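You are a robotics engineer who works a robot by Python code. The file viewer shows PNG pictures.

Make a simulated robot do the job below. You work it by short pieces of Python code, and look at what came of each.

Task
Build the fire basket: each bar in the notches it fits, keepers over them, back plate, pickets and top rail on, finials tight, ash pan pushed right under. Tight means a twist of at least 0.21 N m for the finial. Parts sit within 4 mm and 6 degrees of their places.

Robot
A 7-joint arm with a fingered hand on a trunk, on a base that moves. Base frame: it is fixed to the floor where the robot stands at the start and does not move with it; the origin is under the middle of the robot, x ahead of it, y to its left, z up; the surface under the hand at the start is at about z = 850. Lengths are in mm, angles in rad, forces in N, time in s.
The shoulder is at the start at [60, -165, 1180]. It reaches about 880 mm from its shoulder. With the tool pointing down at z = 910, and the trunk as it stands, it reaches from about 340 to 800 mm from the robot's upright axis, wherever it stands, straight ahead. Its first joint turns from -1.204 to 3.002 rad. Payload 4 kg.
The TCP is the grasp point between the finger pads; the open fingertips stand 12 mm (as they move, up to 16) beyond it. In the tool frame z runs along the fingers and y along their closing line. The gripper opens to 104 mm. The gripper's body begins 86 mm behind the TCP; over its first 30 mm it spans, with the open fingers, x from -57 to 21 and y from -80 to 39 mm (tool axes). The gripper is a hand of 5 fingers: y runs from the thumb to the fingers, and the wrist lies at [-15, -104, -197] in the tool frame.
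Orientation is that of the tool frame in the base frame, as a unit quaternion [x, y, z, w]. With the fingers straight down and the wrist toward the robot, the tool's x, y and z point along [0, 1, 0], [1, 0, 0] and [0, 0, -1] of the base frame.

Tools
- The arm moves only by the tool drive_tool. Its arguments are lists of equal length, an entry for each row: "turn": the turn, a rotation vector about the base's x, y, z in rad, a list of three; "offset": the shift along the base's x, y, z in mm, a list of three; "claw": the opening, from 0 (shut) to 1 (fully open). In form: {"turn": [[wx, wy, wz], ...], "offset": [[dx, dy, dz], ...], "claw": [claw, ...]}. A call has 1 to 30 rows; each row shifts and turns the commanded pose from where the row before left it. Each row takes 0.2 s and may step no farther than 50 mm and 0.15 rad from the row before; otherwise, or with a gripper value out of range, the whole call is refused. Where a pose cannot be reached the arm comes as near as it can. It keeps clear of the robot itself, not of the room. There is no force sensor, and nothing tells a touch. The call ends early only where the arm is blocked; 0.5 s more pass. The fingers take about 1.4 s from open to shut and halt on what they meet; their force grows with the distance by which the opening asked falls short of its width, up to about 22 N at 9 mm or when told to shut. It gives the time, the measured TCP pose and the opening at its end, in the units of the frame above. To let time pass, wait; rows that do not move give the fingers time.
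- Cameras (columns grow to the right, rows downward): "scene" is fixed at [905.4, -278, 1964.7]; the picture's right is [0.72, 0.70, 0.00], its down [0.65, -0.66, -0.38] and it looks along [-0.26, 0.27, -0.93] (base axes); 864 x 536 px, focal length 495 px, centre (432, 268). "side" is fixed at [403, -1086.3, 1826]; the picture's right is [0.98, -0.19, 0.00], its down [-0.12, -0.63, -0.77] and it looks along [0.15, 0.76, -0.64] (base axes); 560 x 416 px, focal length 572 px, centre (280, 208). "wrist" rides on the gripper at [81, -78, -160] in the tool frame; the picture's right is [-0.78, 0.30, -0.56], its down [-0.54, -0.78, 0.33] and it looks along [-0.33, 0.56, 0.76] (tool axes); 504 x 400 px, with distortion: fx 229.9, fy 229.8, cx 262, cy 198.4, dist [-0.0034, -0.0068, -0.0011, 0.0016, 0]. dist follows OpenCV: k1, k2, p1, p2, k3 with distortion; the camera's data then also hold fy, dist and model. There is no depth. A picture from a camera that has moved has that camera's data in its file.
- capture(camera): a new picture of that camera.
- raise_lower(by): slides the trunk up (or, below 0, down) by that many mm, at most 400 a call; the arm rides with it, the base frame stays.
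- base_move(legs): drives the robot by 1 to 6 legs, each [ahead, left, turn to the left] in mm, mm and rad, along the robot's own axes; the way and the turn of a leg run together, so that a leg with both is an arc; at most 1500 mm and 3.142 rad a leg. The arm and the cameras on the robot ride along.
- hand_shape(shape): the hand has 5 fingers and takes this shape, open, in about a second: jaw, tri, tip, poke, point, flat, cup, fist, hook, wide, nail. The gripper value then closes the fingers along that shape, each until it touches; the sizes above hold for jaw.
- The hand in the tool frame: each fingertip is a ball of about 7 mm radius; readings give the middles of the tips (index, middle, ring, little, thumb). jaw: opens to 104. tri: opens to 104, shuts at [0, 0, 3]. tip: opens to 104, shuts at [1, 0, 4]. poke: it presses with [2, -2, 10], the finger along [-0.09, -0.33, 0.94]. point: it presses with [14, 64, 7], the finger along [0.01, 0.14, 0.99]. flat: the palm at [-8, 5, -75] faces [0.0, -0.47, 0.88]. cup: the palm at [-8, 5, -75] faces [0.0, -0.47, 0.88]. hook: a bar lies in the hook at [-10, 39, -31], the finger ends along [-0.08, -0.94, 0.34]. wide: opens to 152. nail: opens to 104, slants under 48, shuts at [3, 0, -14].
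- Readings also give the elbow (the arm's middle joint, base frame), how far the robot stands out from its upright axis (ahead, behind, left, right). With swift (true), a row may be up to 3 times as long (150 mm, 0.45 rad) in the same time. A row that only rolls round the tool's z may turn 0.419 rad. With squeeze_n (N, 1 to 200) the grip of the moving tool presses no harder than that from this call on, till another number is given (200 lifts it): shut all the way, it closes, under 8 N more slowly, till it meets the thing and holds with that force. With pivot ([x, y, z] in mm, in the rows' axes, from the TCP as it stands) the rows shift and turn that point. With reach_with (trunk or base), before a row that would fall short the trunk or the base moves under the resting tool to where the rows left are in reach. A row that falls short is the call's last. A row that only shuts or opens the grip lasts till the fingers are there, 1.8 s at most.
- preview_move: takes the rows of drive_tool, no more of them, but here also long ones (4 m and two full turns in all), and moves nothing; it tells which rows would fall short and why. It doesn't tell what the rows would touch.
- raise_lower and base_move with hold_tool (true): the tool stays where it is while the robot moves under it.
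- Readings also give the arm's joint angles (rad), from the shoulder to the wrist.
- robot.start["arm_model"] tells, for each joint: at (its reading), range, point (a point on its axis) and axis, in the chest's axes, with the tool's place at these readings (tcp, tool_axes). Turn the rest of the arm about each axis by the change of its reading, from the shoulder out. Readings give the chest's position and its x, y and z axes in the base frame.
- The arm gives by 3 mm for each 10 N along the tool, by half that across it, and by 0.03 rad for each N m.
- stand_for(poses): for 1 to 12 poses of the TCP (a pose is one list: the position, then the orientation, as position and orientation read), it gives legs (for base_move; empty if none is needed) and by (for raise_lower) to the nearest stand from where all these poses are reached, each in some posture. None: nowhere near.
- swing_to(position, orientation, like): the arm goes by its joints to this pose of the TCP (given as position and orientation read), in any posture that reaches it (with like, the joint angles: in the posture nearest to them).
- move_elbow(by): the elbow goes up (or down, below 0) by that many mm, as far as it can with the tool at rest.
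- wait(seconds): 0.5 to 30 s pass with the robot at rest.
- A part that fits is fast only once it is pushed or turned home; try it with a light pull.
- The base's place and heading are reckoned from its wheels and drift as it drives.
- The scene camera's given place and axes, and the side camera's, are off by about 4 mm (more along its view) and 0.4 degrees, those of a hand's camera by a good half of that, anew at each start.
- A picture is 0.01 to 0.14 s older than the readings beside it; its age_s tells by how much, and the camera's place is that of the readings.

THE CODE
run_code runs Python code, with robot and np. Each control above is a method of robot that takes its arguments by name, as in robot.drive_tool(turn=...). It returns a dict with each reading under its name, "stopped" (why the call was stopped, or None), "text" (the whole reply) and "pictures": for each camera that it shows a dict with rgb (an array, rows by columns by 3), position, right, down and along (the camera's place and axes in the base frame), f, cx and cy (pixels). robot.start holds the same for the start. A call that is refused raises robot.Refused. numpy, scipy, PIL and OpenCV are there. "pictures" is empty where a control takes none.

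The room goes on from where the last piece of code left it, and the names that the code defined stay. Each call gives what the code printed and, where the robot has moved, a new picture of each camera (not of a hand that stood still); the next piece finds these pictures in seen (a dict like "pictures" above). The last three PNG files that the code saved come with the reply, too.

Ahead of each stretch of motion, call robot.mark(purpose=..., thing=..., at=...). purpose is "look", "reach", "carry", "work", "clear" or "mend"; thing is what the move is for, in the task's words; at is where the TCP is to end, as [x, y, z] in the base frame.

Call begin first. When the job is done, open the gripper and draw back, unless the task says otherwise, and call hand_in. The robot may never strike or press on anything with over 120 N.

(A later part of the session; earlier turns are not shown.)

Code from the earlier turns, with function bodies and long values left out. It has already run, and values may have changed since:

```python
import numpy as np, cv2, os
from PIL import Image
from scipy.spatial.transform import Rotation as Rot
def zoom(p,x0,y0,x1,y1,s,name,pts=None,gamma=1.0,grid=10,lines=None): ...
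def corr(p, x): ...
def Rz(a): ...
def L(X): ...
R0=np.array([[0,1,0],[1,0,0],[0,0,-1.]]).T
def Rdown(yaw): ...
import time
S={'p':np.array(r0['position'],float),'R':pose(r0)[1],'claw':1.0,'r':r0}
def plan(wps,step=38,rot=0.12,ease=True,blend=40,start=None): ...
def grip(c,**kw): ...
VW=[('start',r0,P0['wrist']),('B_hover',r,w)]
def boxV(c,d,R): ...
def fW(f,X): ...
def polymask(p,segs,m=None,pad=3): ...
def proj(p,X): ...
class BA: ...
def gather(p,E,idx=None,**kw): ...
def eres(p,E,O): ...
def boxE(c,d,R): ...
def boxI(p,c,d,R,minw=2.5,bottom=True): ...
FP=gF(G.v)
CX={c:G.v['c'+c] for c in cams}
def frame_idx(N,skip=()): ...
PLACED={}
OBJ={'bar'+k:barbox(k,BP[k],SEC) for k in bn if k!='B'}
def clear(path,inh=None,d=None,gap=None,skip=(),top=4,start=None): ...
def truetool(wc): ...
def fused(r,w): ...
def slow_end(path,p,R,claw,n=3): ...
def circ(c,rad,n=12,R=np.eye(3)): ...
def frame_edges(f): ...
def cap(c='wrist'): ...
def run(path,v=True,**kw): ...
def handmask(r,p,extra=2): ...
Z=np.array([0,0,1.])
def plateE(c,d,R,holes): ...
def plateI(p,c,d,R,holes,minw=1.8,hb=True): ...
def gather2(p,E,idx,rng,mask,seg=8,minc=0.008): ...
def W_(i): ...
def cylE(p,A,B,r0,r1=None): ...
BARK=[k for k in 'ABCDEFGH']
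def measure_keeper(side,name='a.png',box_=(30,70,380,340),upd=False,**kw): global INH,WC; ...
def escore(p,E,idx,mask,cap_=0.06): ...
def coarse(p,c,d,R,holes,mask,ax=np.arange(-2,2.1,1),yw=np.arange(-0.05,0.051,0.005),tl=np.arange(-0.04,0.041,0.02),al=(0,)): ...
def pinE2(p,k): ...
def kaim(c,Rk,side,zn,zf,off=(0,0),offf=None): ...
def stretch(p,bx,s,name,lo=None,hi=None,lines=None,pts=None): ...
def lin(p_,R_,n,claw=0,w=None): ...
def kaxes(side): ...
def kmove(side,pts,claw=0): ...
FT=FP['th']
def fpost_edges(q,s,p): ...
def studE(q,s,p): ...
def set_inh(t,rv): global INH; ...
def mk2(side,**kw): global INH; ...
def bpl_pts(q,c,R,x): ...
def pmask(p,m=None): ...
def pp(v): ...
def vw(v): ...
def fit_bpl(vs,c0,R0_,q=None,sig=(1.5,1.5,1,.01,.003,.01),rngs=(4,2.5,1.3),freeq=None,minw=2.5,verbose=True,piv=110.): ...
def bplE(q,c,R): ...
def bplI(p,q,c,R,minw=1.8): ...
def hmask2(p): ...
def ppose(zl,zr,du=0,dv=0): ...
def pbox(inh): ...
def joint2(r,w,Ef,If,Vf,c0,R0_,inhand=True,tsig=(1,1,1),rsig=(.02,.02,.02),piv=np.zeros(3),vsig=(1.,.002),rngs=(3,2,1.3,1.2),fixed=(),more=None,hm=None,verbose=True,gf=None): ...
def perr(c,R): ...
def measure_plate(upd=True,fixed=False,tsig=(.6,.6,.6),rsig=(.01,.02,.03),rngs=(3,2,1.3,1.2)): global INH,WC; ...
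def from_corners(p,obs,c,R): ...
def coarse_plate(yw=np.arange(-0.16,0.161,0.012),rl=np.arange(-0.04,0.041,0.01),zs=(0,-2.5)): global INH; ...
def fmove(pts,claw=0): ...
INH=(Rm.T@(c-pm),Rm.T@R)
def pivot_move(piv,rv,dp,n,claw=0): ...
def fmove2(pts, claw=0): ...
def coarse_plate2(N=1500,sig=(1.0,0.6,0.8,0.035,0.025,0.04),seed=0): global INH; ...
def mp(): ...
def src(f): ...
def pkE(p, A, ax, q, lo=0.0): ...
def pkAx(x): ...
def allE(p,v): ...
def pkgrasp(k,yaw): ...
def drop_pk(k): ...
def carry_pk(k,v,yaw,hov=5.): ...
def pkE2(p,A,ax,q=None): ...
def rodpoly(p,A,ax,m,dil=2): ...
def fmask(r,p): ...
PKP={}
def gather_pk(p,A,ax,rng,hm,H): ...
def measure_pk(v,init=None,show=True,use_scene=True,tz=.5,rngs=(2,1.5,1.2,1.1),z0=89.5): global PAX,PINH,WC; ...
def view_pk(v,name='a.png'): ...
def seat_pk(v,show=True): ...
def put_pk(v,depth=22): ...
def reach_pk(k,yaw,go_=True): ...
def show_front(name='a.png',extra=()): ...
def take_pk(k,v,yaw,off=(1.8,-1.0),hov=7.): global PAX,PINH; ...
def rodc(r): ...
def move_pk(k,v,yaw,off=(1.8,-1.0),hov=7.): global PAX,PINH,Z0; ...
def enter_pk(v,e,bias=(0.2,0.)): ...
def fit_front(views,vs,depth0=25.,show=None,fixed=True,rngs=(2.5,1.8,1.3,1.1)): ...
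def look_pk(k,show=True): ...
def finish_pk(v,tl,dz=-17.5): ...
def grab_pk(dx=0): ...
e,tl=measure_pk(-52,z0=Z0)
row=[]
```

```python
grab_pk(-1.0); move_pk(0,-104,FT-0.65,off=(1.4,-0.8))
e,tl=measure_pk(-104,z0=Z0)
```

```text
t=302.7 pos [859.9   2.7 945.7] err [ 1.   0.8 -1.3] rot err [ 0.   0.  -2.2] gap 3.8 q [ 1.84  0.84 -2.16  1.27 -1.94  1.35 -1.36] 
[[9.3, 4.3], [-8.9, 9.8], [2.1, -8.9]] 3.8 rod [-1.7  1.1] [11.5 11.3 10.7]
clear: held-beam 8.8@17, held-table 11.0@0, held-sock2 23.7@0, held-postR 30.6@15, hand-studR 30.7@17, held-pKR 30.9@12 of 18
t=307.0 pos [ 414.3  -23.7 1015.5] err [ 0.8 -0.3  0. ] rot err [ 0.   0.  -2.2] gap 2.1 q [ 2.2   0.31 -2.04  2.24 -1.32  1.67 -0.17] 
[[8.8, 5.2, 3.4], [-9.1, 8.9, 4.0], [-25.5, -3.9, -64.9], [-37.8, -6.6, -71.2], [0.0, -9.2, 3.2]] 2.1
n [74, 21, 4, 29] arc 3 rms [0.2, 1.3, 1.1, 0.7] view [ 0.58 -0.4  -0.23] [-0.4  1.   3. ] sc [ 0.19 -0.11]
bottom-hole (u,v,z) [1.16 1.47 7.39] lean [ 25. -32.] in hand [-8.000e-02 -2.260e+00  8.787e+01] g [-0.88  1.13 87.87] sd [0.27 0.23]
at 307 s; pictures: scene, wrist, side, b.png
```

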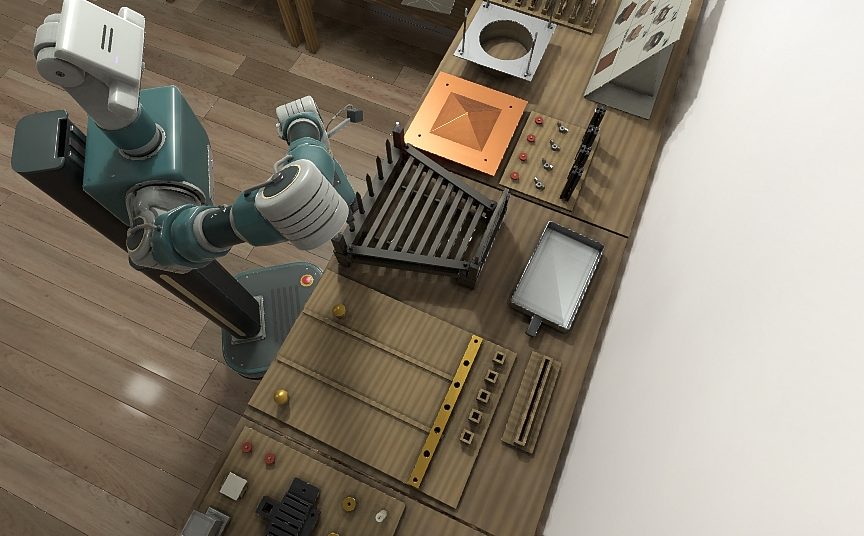

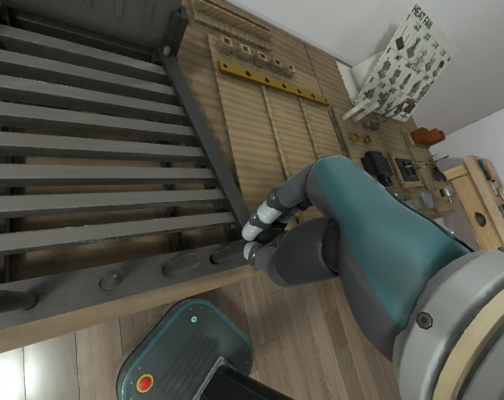

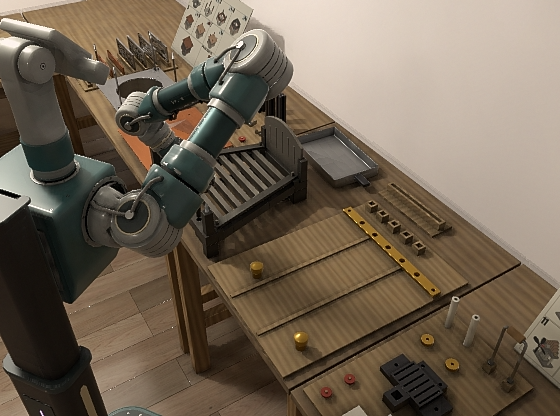

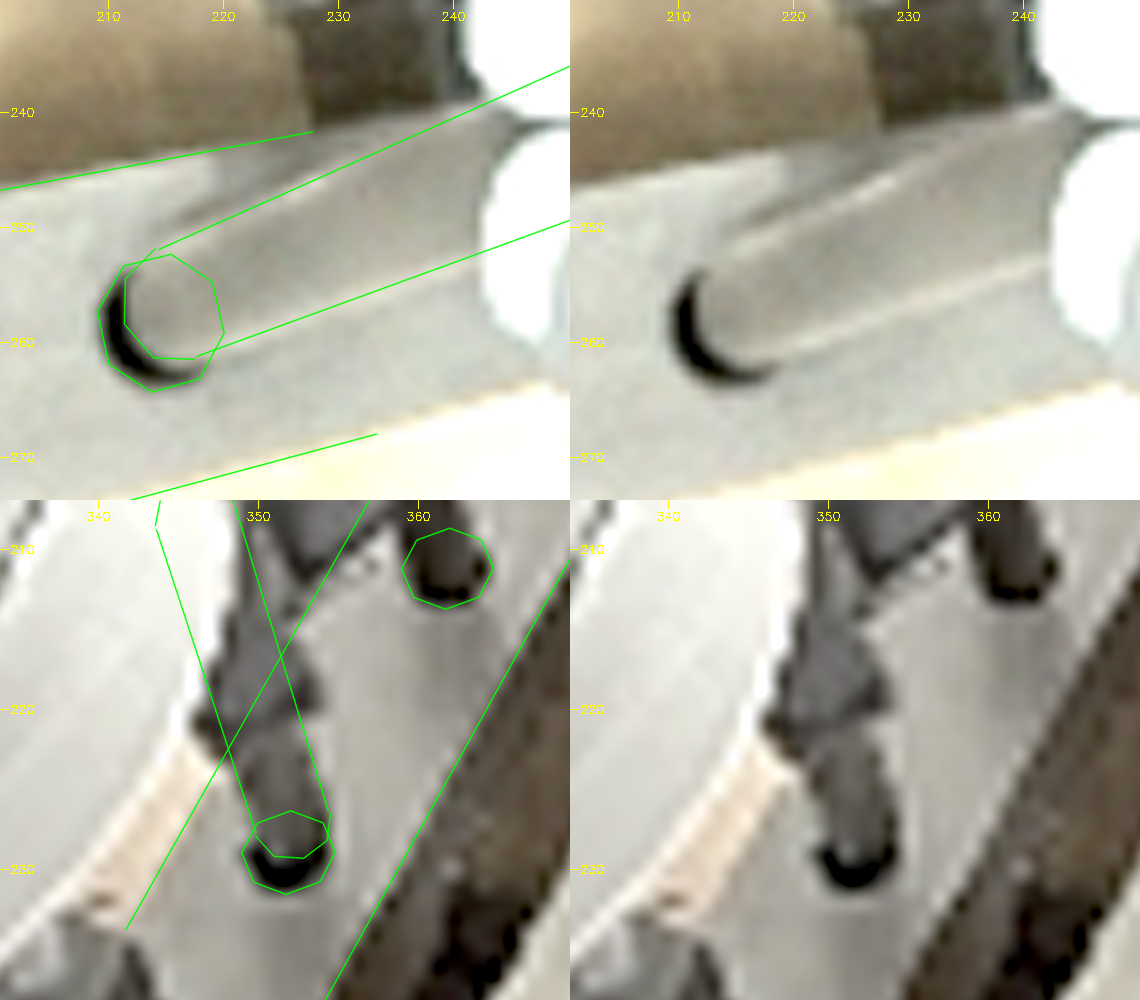

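```python
enter_pk(-104,e,bias=(0.25,0.1))
row=[]
for i in (-2,-1):
    stretch(W_(i),(200,215,295,270),12,'a.png',lo=10,hi=120); row.append(np.array(Image.open('a.png')))
Image.fromarray(np.vstack(row)).save('a.png')
```

```text
t=308.2 pos [ 412.4  -23.9 1003.7] err [-0.7  1.1  1.1] rot err [ 0.   0.  -2.2] gap 2.2 q [ 2.18  0.3  -2.06  2.24 -1.34  1.66 -0.15] 
[[8.8, 5.2, 3.4], [-9.1, 8.9, 4.0], [-25.5, -3.9, -64.9], [-37.8, -6.6, -71.2], [0.0, -9.2, 3.2]] 2.2
model bottom [-0.1  1.5 -5. ]
at 308 s; pictures: scene, wrist, side, a.png
```

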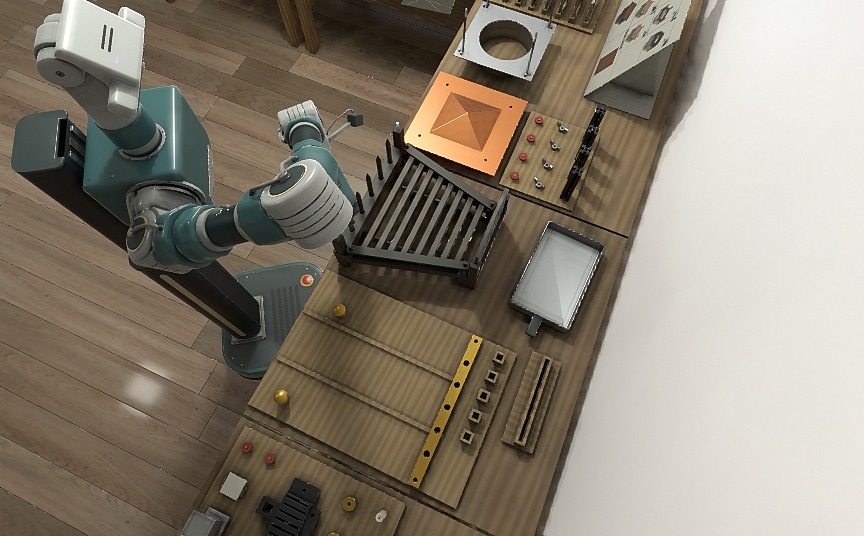

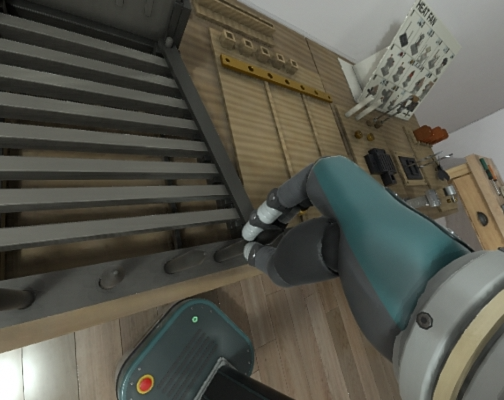

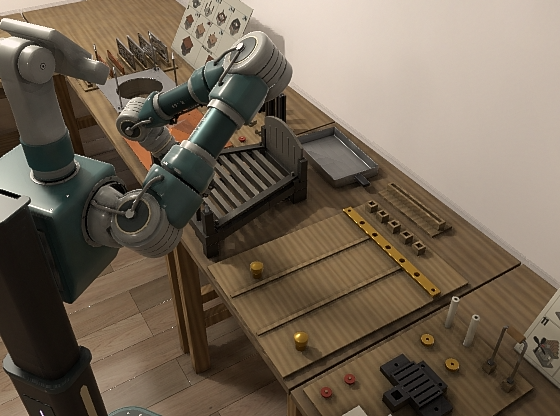

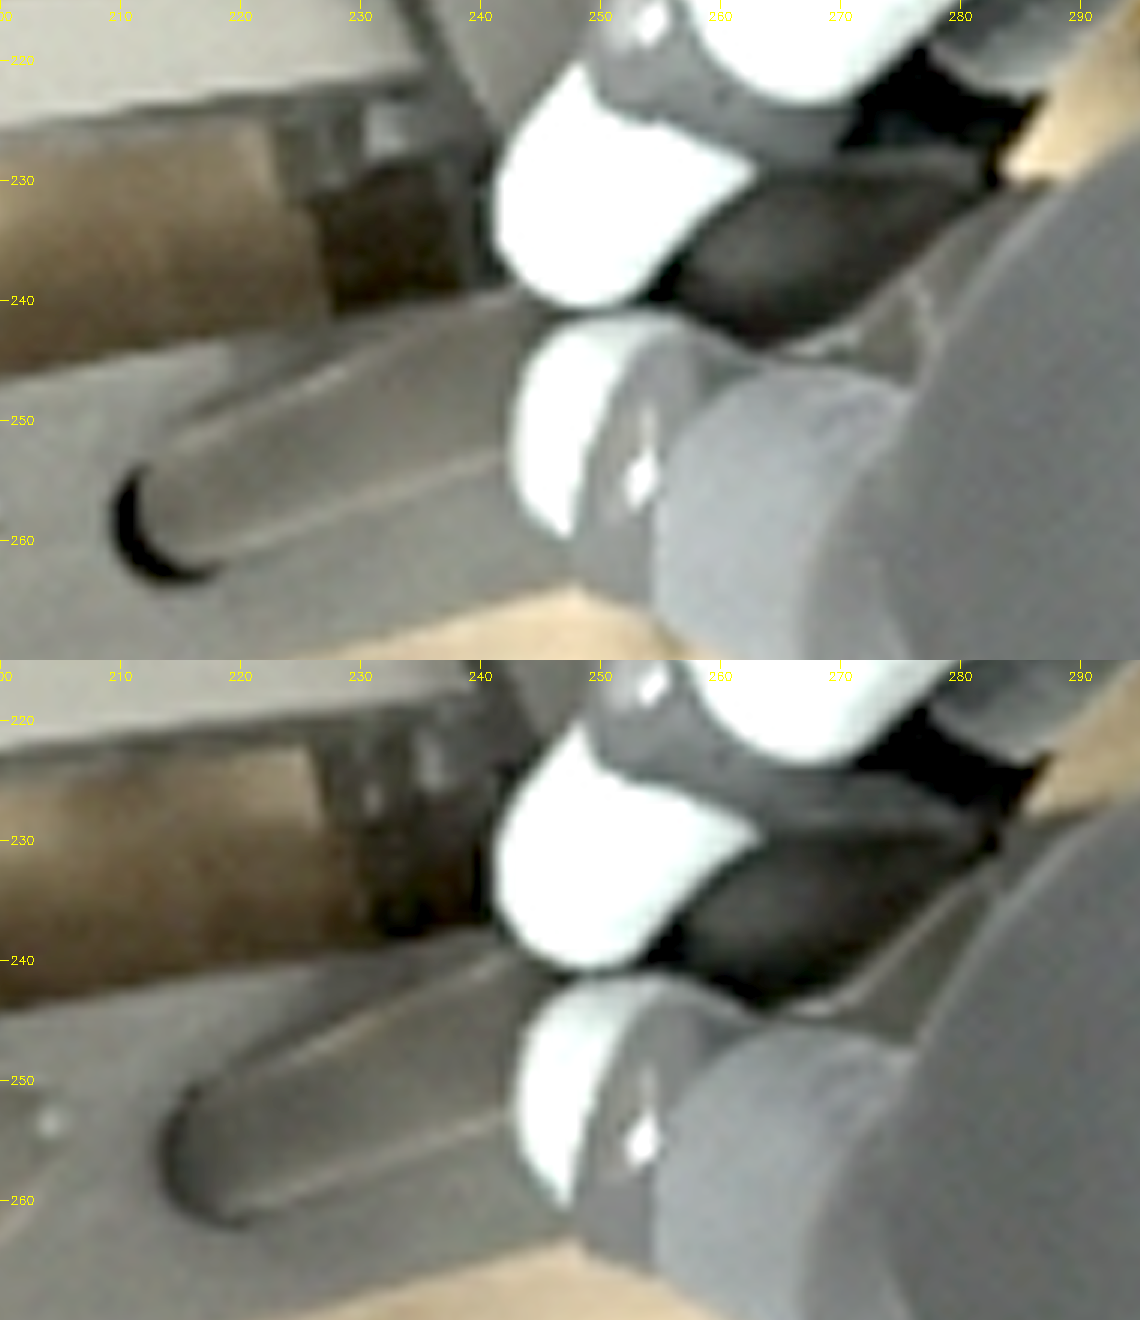

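```python
finish_pk(-104,tl*0.7,dz=-18.5)
print([(i,VW[i][0]) for i in range(99,len(VW))])
for s in (1,-1):
    X=fW(FP,[0,s*157.7,1000]); out=[]
    for i in range(len(VW)):
        w=W_(i); d=(X-w['position'])@w['along']
        if d<20: continue
        u,v=proj(w,X)[0]
        if 10<u<494 and 10<v<390 and not handmask(VW[i][1],w)[int(v),int(u)] and np.linalg.norm(X-w['position'])<330: out.append((i,VW[i][0],round(np.linalg.norm(X-w['position'])),round(u),round(v)))
    print(s,out)
```

```text
t=309.3 pos [411.6 -24.5 984.2] err [ 0.  -0.5  0.1] rot err [ 0.   0.  -2.2] gap 2.2 q [ 2.13  0.28 -2.09  2.25 -1.39  1.63 -0.11] 
[[8.8, 5.2, 3.4], [-9.1, 8.9, 4.0], [-25.5, -3.9, -64.9], [-37.8, -6.6, -71.2], [0.0, -9.2, 3.2]] 2.2
t=311.0 pos [411.7 -24.5 984.7] err [ 0.1 -0.5  0.6] rot err [ 0.4  2.8 -2.2] gap 27.4 q [ 2.13  0.28 -2.09  2.25 -1.39  1.63 -0.11] 
[(99, 'plrel'), (100, 'pk'), (101, 'pk'), (102, 'pk'), (103, 'pkh'), (104, 'pkh'), (105, 'pkh'), (106, 'pkh'), (107, 'pkh'), (108, 'pkv'), (109, 'pkv'), (110, 'pks'), (111, 'pk'), (112, 'pk'), (113, 'pkh'), (114, 'pkv'), (115, 'pks'), (116, 'pk'), (117, 'pkh'), (118, 'pkv'), (119, 'pks'), (120, 'pk'), (121, 'pkh'), (122, 'pkv'), (123, 'pks'), (124, 'pk'), (125, 'pkh'), (126, 'pkv'), (127, 'pks')]
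1 [(58, 'k', 159, 40, 73), (59, 'k', 159, 44, 61), (60, 'k', 159, 44, 61), (61, 'k', 159, 44, 61), (62, 'k', 155, 40, 64), (63, 'k', 149, 28, 59), (64, 'k', 150, 36, 52), (65, 'k', 147, 36, 50), (66, 'k', 139, 24, 21), (67, 'kc', 165, 43, 91), (103, 'pkh', 197, 198, 210), (104, 'pkh', 197, 198, 210), (105, 'pkh', 197, 198, 210), (106, 'pkh', 195, 192, 214), (107, 'pkh', 195, 192, 214), (108, 'pkv', 185, 198, 210), (109, 'pkv', 175, 205, 205), (110, 'pks', 173, 205, 202), (113, 'pkh', 197, 136, 181), (114, 'pkv', 184, 136, 176), (115, 'pks', 169, 144, 164), (117, 'pkh', 201, 30, 161), (118, 'pkv', 188, 26, 149), (119, 'pks', 173, 22, 131)]
-1 [(0, 'start', 309, 143, 318)]
at 311 s; pictures: scene, wrist, side, c.png
```

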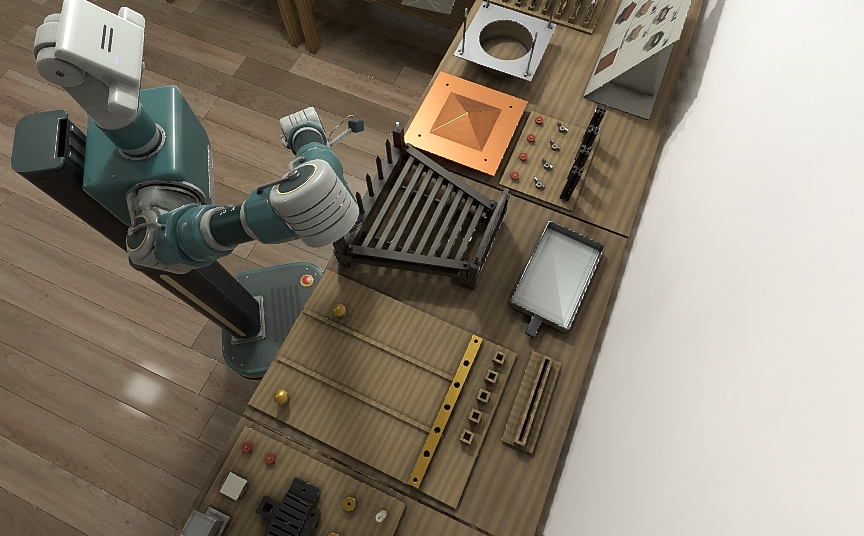

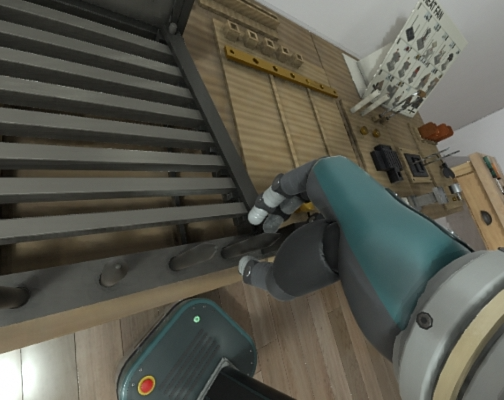

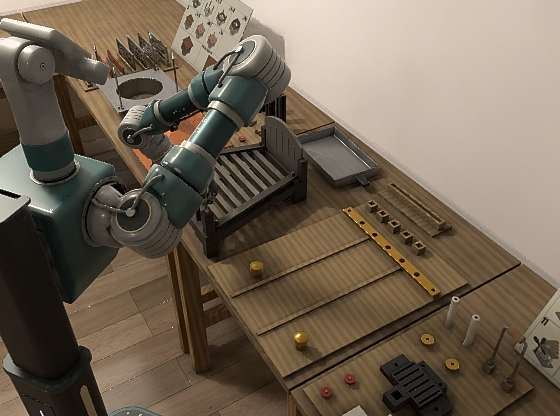

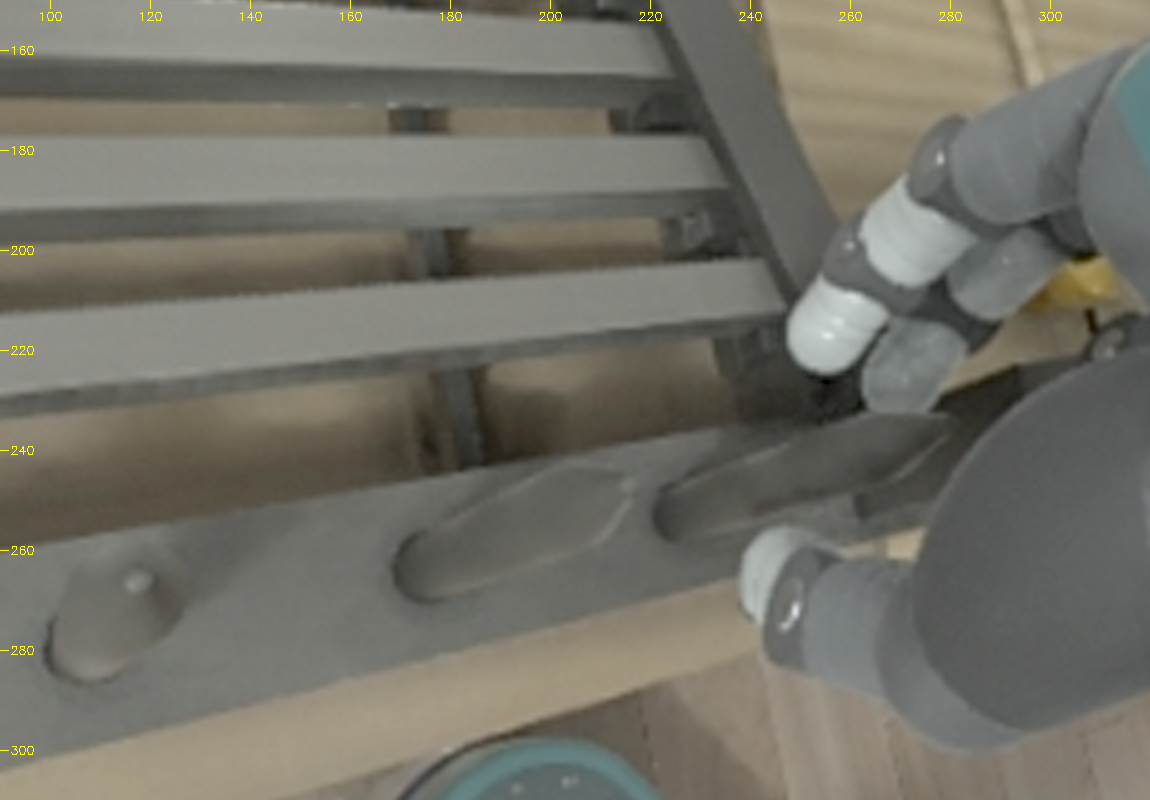

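```python
VI=[59,64,67,104,106,109,110,113,115,117,119]
q0=np.array([10.,147.8,167.6,986.,157.7,4.,1005.4])
def show_stud(q,views,name='a.png'):
    ims=[]
    for i,p in views:
        u,v=proj(p,fW(FP,[0,157.7,992]))[0]; E,ix=fpost_edges(q,1,p)
        stretch(p,(u-30,v-30,u+30,v+30),7,name,lines=list(E[ix])+list(studE(q,1,p))); ims.append(np.array(Image.open(name))[:415,:415])
    while len(ims)%3: ims.append(ims[0]*0)
    Image.fromarray(np.vstack([np.hstack(ims[j:j+3]) for j in range(0,len(ims),3)])).save(name)
show_stud(q0,[(i,W_(i)) for i in VI[:9]])
```

```text
at 311 s; pictures: a.png
```

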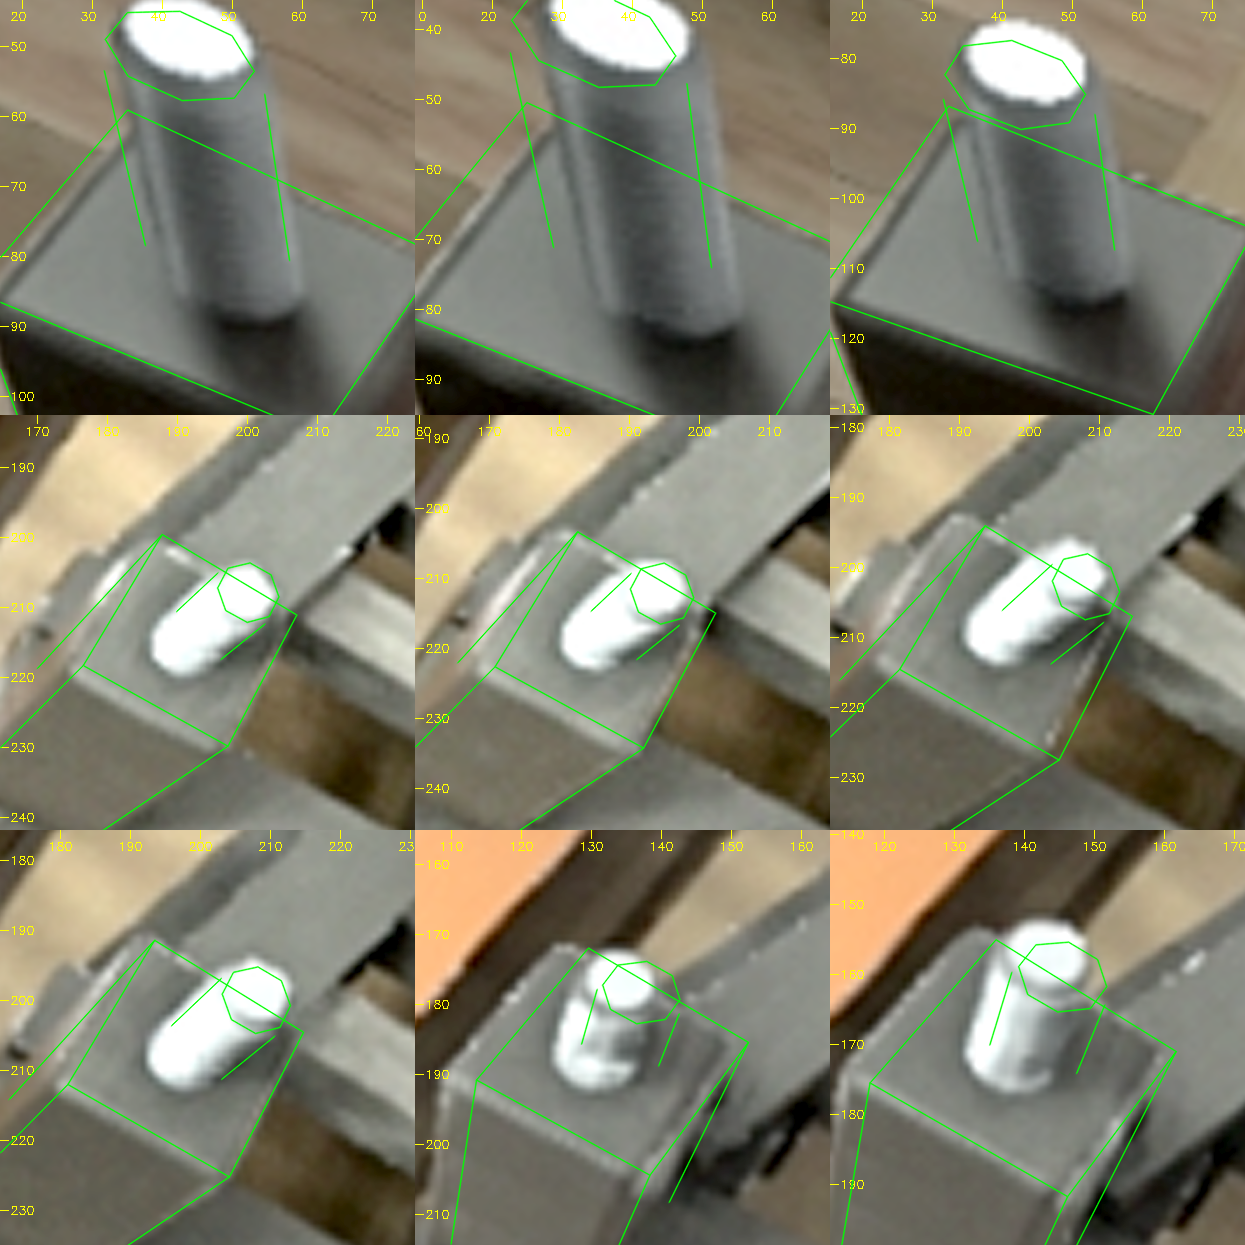

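```python
def postE(q,s,p):
    hw,sv,zt,sr,sz,du=q; c=fW(FP,[du,s*sv,(zt+922)/2]); d=np.array([2*hw,2*hw,zt-922]); return boxE(c,d,Rz(FT)),boxI(p,c,d,Rz(FT),minw=4,bottom=False)
def stE(q,s,p,lo=1.5,top=True):
    hw,sv,zt,sr,sz,du=q; A=fW(FP,[du,s*sv,zt+lo]); B=fW(FP,[du,s*sv,sz-1.5])
    E=cylE(p,A,B,sr)
    if top:
        v=p['position']-B; v[2]=0; v/=np.linalg.norm(v); n=np.cross(Z,v); an=np.linspace(-np.pi*0.4,np.pi*0.4,4); k=1/(0.5*(1+np.cos(np.pi*0.8/6)))
        P_=fW(FP,[du,s*sv,sz])+(sr-0.3)*k*(-np.outer(np.cos(an),v)+np.outer(np.sin(an),n)); E=np.r_[E,np.stack([P_[:-1],P_[1:]],1)]
    return E
b=BA(); b.add('q',[10.2,158.8,984.8,4.,1006.6,0],[1,2,2,.4,2,.5])
VI=[59,64,67,104,106,109,110,113,115,117,119]
for i in VI: b.add('n%d'%i,np.zeros(6),[1.]*3+[.002]*3)
view=lambda v_,i:corr(VW[i][2],CX['wrist']+v_['n%d'%i])
E0,N=frame_edges(FP); E1=E0[[j for j in frame_idx(N,()) if N[j][0] not in('near','far','end')]]
Ebar=np.concatenate([boxE(*PLACED[k]) for k in BARK])
for rng in (3,2,1.4,1.2):
    O={}
    for i in VI:
        p=view(b.v,i); hm=handmask(VW[i][1],p,2); mk=hm
        for v in ([104] if i<111 else [104,52] if i<116 else [104,52,0]):
            if i>100: mk=rodpoly(p,*PKP[v],mk,2)
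        for k in ('KL','KR','plate'): mk=polymask(p,boxV(PLACED[k][0]+Z*(8 if i<100 else 0),PLACED[k][1]+(np.array([12,12,20]) if i<100 else 0),PLACED[k][2]),mk,2)
        mk=polymask(p,boxV(fW(FP,[0,158.7,964]),[21,21,88],Rz(FT)),mk,2)
        ms=polymask(p,np.r_[circ(fW(FP,[0,158.8,985]),4)[:,0],circ(fW(FP,[0,158.8,1007]),4)[:,0]],hm,1)
        idx=[12*j+k for j,kk in enumerate(BARK) for k in boxI(p,*PLACED[kk],bottom=False)]
        Ep,ix=postE(b.v['q'],1,p)
        O[i]=(gather(p,E1,rng=min(rng,2),seg=9,mask=mk,trim=0.3),gather(p,Ep,ix,rng=rng,seg=8,mask=ms,trim=2,minc=0.008),gather(p,stE(b.v['q'],1,p),rng=rng,seg=5,mask=hm,trim=0.3,minc=0.01),gather(p,Ebar,idx,rng=min(rng,2),seg=30,mask=mk))
    def fun(v_):
        out=[]
        for i in VI:
            p=view(v_,i); out+=[eres(p,E1,O[i][0])/0.35,eres(p,postE(v_['q'],1,p)[0],O[i][1])/0.7,eres(p,stE(v_['q'],1,p),O[i][2])/0.5,eres(p,Ebar,O[i][3])/0.7]
        return out
    b.solve(fun,nfev=5)
print(b.v['q'].round(2),b.sd['q'].round(2)); SQ=b.v['q'].copy()
for i in VI: print(i,[len(o) for o in O[i]],b.v['n%d'%i][:3].round(2),(b.v['n%d'%i][3:]*1000).round(1))
ims=[]
for i in VI[:9]:
    p=view(b.v,i); u,v=proj(p,fW(FP,[0,158.7,994]))[0]; E,ix=postE(SQ,1,p)
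    stretch(p,(u-30,v-30,u+30,v+30),7,'a.png',hi=200,lines=list(E[ix])+list(stE(SQ,1,p))); ims.append(np.array(Image.open('a.png'))[:415,:415])
Image.fromarray(np.vstack([np.hstack(ims[j:j+3]) for j in range(0,9,3)])).save('a.png')
```

```text
[ 1.05000e+01  1.59250e+02  9.84920e+02  4.02000e+00  1.00584e+03 -1.60000e-01] [0.03 0.09 0.15 0.03 0.14 0.06]
59 [20, 29, 16, 74] [ 0.69  0.08 -0.29] [ 3.7 -1.3  0.2]
64 [17, 27, 17, 75] [-0.46 -0.32 -0.42] [ 2.  -1.6  1.4]
67 [22, 25, 12, 67] [-0.15  0.07  0.04] [ 2.8 -1.3  1. ]
104 [56, 11, 7, 0] [-0.16 -0.85 -1.37] [0.1 2.2 2.4]
106 [62, 12, 7, 0] [-0.09 -0.33 -0.67] [-0.6  3.1  2.4]
109 [46, 19, 6, 0] [ 0.32  0.5  -0.46] [-1.5  2.8  1.9]
110 [45, 16, 5, 0] [-1.08 -0.21 -0.78] [-0.7  3.1  2.9]
113 [46, 15, 6, 5] [ 0.81 -0.   -0.6 ] [-0.2  2.7  1.3]
115 [41, 18, 7, 9] [-0.29  0.46 -0.46] [-1.3  3.5  1. ]
117 [35, 19, 9, 34] [-0.18 -0.14 -1.16] [0.3 0.5 2. ]
119 [26, 19, 12, 39] [-0.04  0.45 -0.78] [-0.4  1.5  2.9]
at 311 s; pictures: a.png
```

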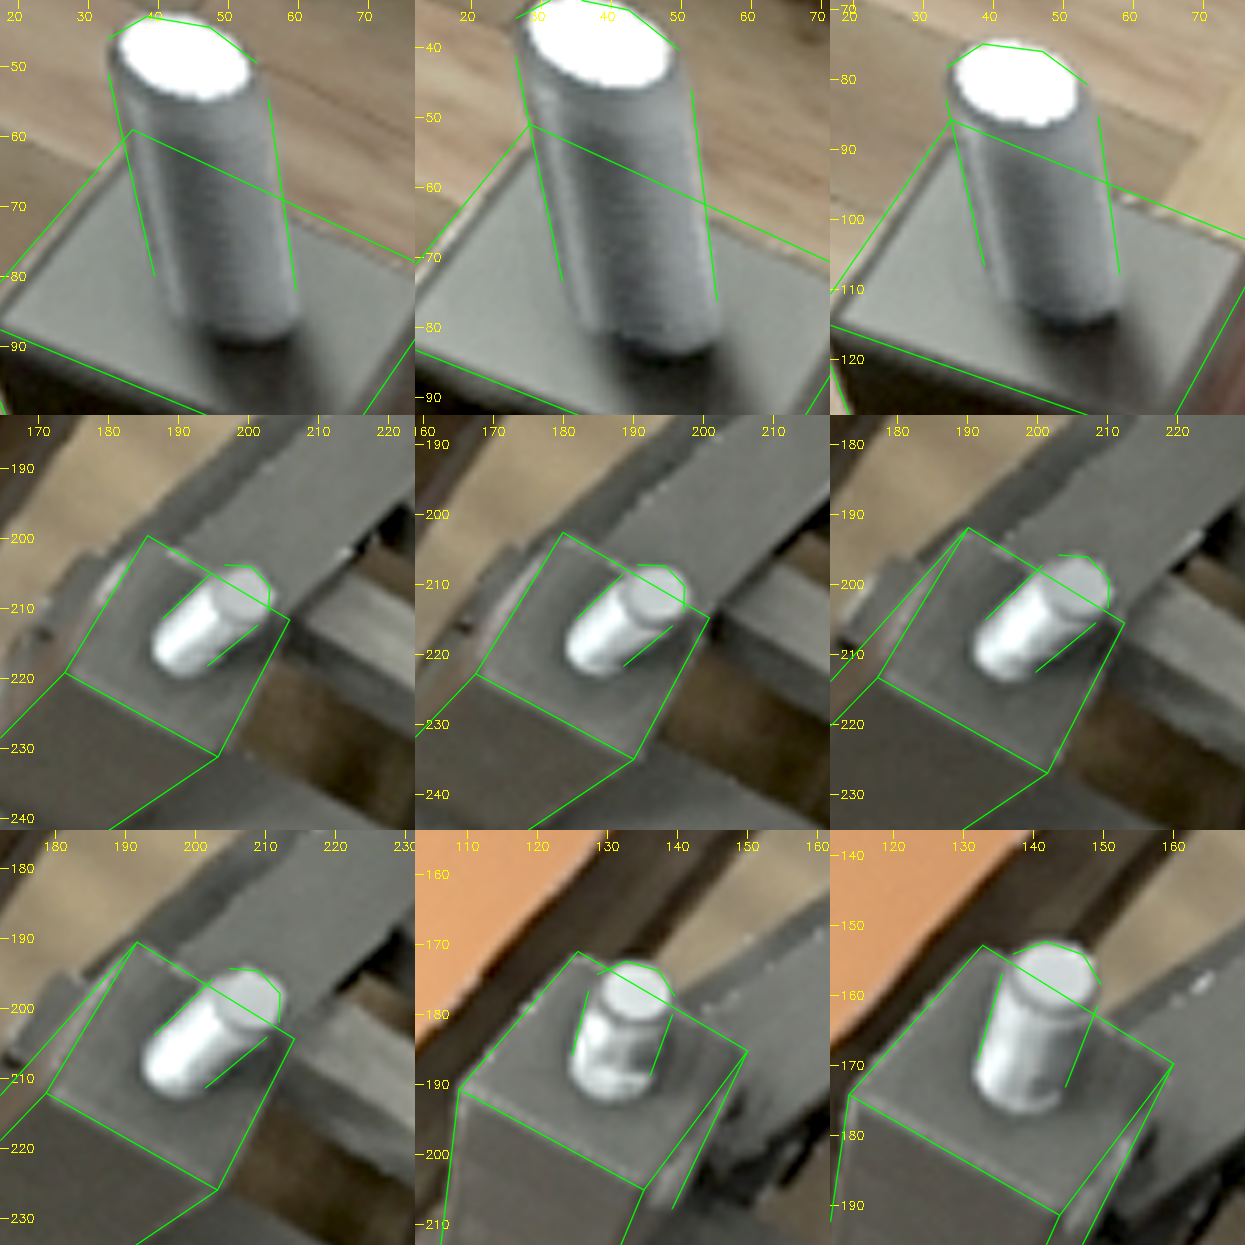

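```python
VI=[100,102,111,116,120,124,33]
def rq(q): return np.array([q[0],q[1],q[2]]),[(q[3],q[4]),(104,q[5]),(52,q[5]),(0,q[5]),(-52,q[5]),(-104,q[5]),(-q[3],q[4])]
c0,d0,Rr0=OBJ['rail']; print(L(c0),d0,Rot.from_matrix(Rr0).as_rotvec())
b=BA(); b.add('q',[25,340,8,159.2,4.7,6.6],[1,3,.5,2,.5,.5]); b.add('t',np.zeros(3),[3,3,.7]); b.add('y',[0],[.02])
for i in VI: b.add('n%d'%i,np.zeros(6),[.8]*3+[.002]*3)
def rz(v_): d,h=rq(v_['q']); return c0+v_['t'],d,Rz(v_['y'][0])@Rr0,h
for it,rng in enumerate((3.5,2.5,1.5,1.2)):
    O={}
    for i in VI:
        p=view(b.v,i); hm=handmask(VW[i][1],p,2); O[i]=gather2(p,plateE(*rz(b.v)),plateI(p,*rz(b.v),hb=it>1),rng,hm,seg=12)
    b.solve(lambda v_:[eres(view(v_,i),plateE(*rz(v_)),O[i])/0.35 for i in VI],nfev=5)
print(b.v['q'].round(2),b.sd['q'].round(2),b.v['t'].round(2),b.v['y'])
for i in VI: print(i,len(O[i]),np.std(eres(view(b.v,i),plateE(*rz(b.v)),O[i])).round(2),b.v['n%d'%i][:3].round(2),(b.v['n%d'%i][3:]*1000).round(1))
RQ=b.v['q'].copy(); RC,RD,RR,RH=rz(b.v); print(L(RC))
zoom(view(b.v,116),40,250,370,380,4,'a.png',gamma=0.6,grid=20,lines=plateE(*rz(b.v)))
zoom(view(b.v,100),0,190,320,390,4,'b.png',gamma=0.6,grid=20)
```

```text
[ 748.3 -434.2  868.8] [ 25. 340.   8.] [0.         0.         0.34557519]
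[ 24.12 341.77   7.24 159.01   4.54   6.83] [0.06 0.23 0.1  0.08 0.03 0.02] [-1.03 -1.26 -0.  ] [-0.0030368]
100 111 0.19 [ 0.39 -0.21  0.51] [ 0.7  1.1 -1.4]
102 108 0.16 [-0.62  0.09  0.32] [-0.7  0.9 -0.5]
111 124 0.15 [-0.51 -0.09  0.26] [-0.3  0.7 -0.3]
116 145 0.18 [ 0.05 -0.3  -0.62] [-0.4  1.6 -0.5]
120 90 0.19 [0.48 0.38 0.25] [-0.7  0.8  0.3]
124 42 0.21 [ 0.39  0.29 -0.21] [-0.8  0.5 -0.2]
33 85 0.16 [ 0.13 -0.43 -0.15] [ 0.6  0.3 -0.7]
[ 746.9033961  -435.03393438  868.79937193]
at 311 s; pictures: a.png, b.png
```

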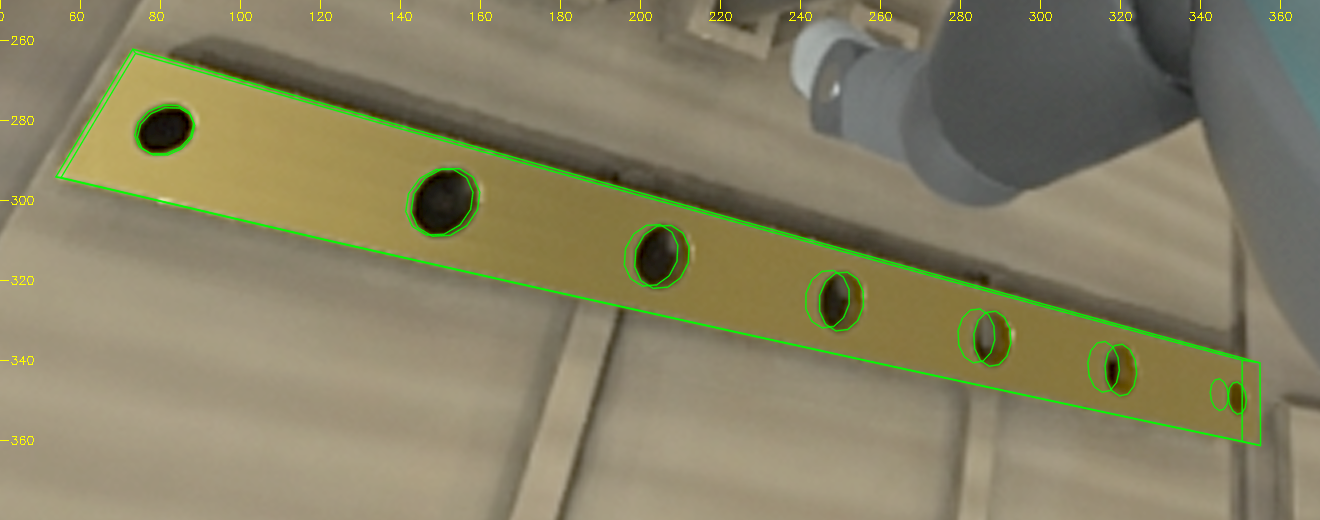

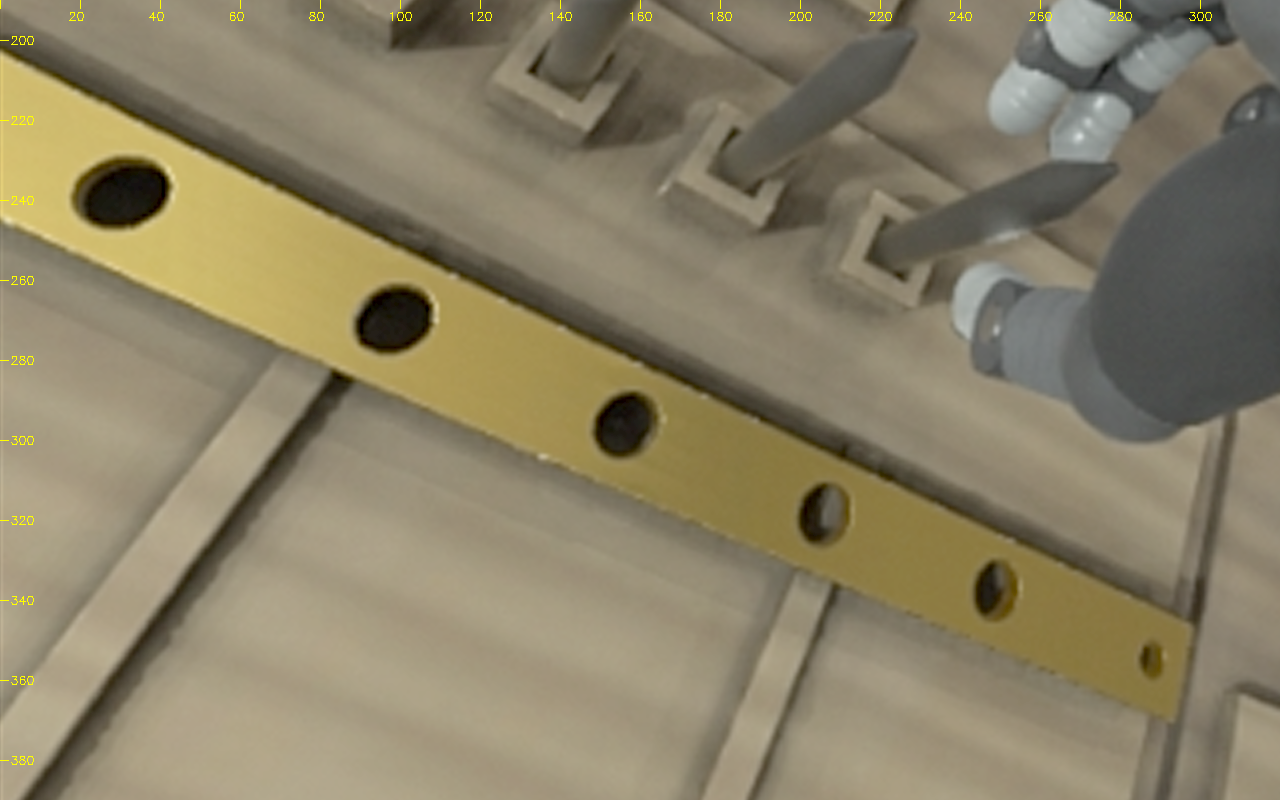

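```python
RD=np.array([24.1,341.8,7.5]); OBJ['rail']=(RC,RD,RR)
yaw_r=Rot.from_matrix(RR).as_rotvec()[2]; Rg=Rdown(yaw_r); pg=RC+Z*3.6; CL=0.36
p0=S['p'].copy()
path=plan([(np.r_[p0[:2],1062.],S['R'],0.26),(np.r_[(pg*0.75+p0*0.25)[:2],1010.],Rg,CL),(pg+Z*60,Rg,CL),(pg,Rg,CL)],step=42,blend=25)
m=clear(path,top=6); print(np.round([L(x[0]) for x in path]))
```

```text
clear: hand-ppk@-104 5.5@0, hand-rail 6.4@15, hand-ppkt@-104 8.4@1, hand-sock4 10.2@15, hand-table 11.4@15, hand-postR 16.6@0 of 16
[[ 379. -162. 1007.]
 [ 381. -163. 1048.]
 [ 410. -185. 1056.]
 [ 443. -209. 1050.]
 [ 476. -234. 1044.]
 [ 509. -258. 1038.]
 [ 542. -283. 1031.]
 [ 575. -307. 1025.]
 [ 608. -332. 1019.]
 [ 641. -356. 1012.]
 [ 671. -379.  996.]
 [ 699. -399.  973.]
 [ 726. -420.  950.]
 [ 746. -434.  918.]
 [ 747. -435.  887.]
 [ 747. -435.  872.]]
at 311 s; pictures: none, as the robot has not moved
```

```python
robot.mark(purpose='reach',thing='top rail',at=pg.tolist())
r=run(slow_end(path[:-1],pg,Rg,CL,n=2))
def look_rail(c,R,sig=(2,2,1.5,.01,.005,.02),name='a.png'):
    time.sleep(0.5); r=S['r']; w=fused(r,cap()[0]); VW.append(('rail',r,w)); p=corr(w,CX['wrist']); hm=handmask(r,p)
    b=BA(); b.add('t',np.zeros(3),sig[:3]); b.add('r',np.zeros(3),sig[3:])
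    pz=lambda v:(c+R@v['t'],RD,R@Rot.from_rotvec(v['r']).as_matrix(),RH)
    for it,rng in enumerate((4,2.5,1.5,1.2)):
        O=gather2(p,plateE(*pz(b.v)),plateI(p,*pz(b.v),hb=it>1),rng,hm); b.solve(lambda v:[eres(p,plateE(*pz(v)),O)/0.3])
    c1,_,R1,_=pz(b.v); pm,Rm=truetool(p); inh=(Rm.T@(c1-pm),Rm.T@R1)
    print('n',len(O),'rms %.2f'%np.std(eres(p,plateE(*pz(b.v)),O)),'shift',b.v['t'].round(2),(b.v['r']*1000).round(1),'in tool',inh[0].round(2),(Rot.from_matrix(R0@inh[1]).as_rotvec()*1000).round(1))
    zoom(p,0,60,400,340,3.2,name,gamma=0.6,grid=20,lines=[x for x in plateE(*pz(b.v)) if (x[0]-p['position'])@p['along']>30]); return inh
inh=look_rail(RC,RR)
```

```text
t=315.0 pos [ 850.2 -156.1  873. ] err [0.1 0.2 0.6] rot err [-0.5  2.8 -2.7] gap 36.8 q [ 1.87  1.46 -2.22  1.71 -2.23  0.88 -1.94] 
n 134 rms 0.18 shift [ 0.42 -0.29  0.02] [ 1.3 -3.1 -1.3] in tool [-0.76 -0.49  3.31] [ 2.6 -5.6  1.3]
at 315 s; pictures: scene, wrist, side, a.png
```

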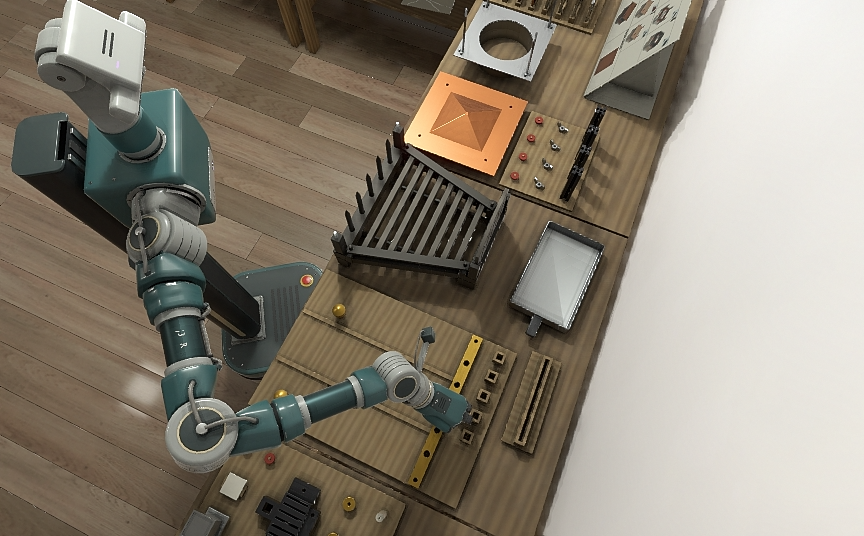

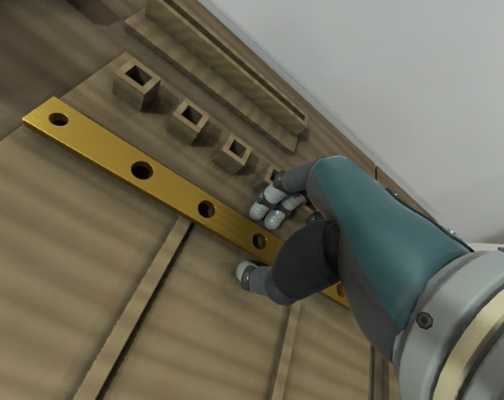

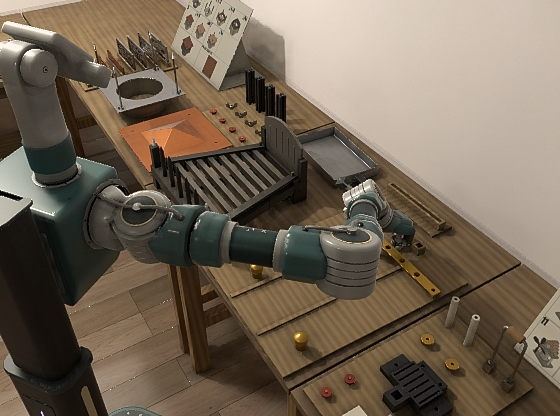

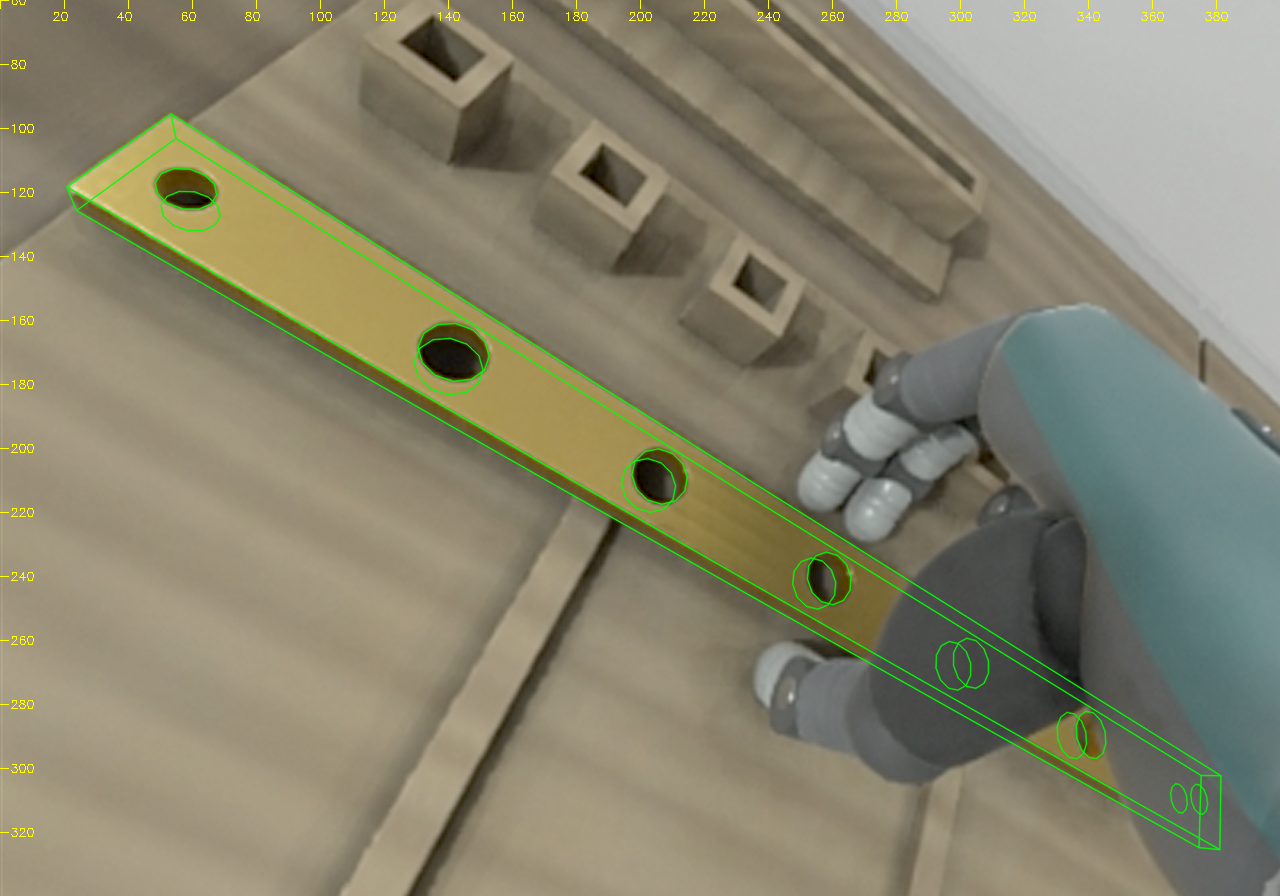

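```python
r=grip(0,squeeze_n=17); print(r['fingertips'],r['finger_gap'])
robot.mark(purpose='carry',thing='top rail',at=fW(FP,[0,0,992.5]).tolist())
p0=S['p'].copy(); r=run([(p0+Z*z,S['R'],0) for z in (4,13,24,30)]); print(r['fingertips'],r['finger_gap'])
def rail_coarse(yw=np.arange(-0.06,0.061,0.005),tl=np.arange(-0.04,0.041,0.01)):
    global INH
    time.sleep(0.5); r=S['r']; w=fused(r,cap()[0]); wc0=corr(w,CX['wrist']); pm,Rm=truetool(wc0)
    c1,R1=coarse(wc0,pm+Rm@INH[0],RD,Rm@INH[1],RH,handmask(r,w),ax=np.arange(-0.7,0.8,0.7),yw=yw,tl=tl); INH=(Rm.T@(c1-pm),Rm.T@R1); return c1,R1
INH=inh; OBJ.pop('rail')
c1,R1=rail_coarse(); INH=look_rail(c1,R1,sig=(1,1,1,.02,.05,.02))
```

```text
t=316.7 pos [ 850.4 -155.9  872.8] err [0.3 0.4 0.4] rot err [-0.5  2.8  0.1] gap 19.0 q [ 1.87  1.46 -2.22  1.71 -2.23  0.87 -1.94] 
[[8.5, 17.4, 3.9], [-9.2, 17.2, 3.2], [-24.6, -6.8, -60.8], [-35.5, -8.0, -67.1], [0.2, -16.1, 3.8]] 19.0
t=318.0 pos [ 851.1 -156.3  902.6] err [1.  0.  0.2] rot err [-2.1  3.9 -2.7] gap 17.7 q [ 1.92  1.5  -2.17  1.74 -2.18  0.96 -2.02] 
[[7.7, 16.5, 4.0], [-8.7, 17.6, 4.3], [-24.8, -4.9, -64.2], [-36.3, -4.7, -70.1], [0.2, -16.1, 3.8]] 17.7
[[19.915, -0.7, 0.0, 0.0, -0.0], [19.516, -0.7, 0.0, 0.01, 0.005], [19.507, -0.7, 0.0, -0.01, -0.005]]
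n 122 rms 0.20 shift [ 0.36  0.01 -0.5 ] [ 1.8 -2.   2.3] in tool [-0.75 -0.83  3.81] [ 4.4 -7.7  3.6]
at 318 s; pictures: scene, wrist, side, a.png
```

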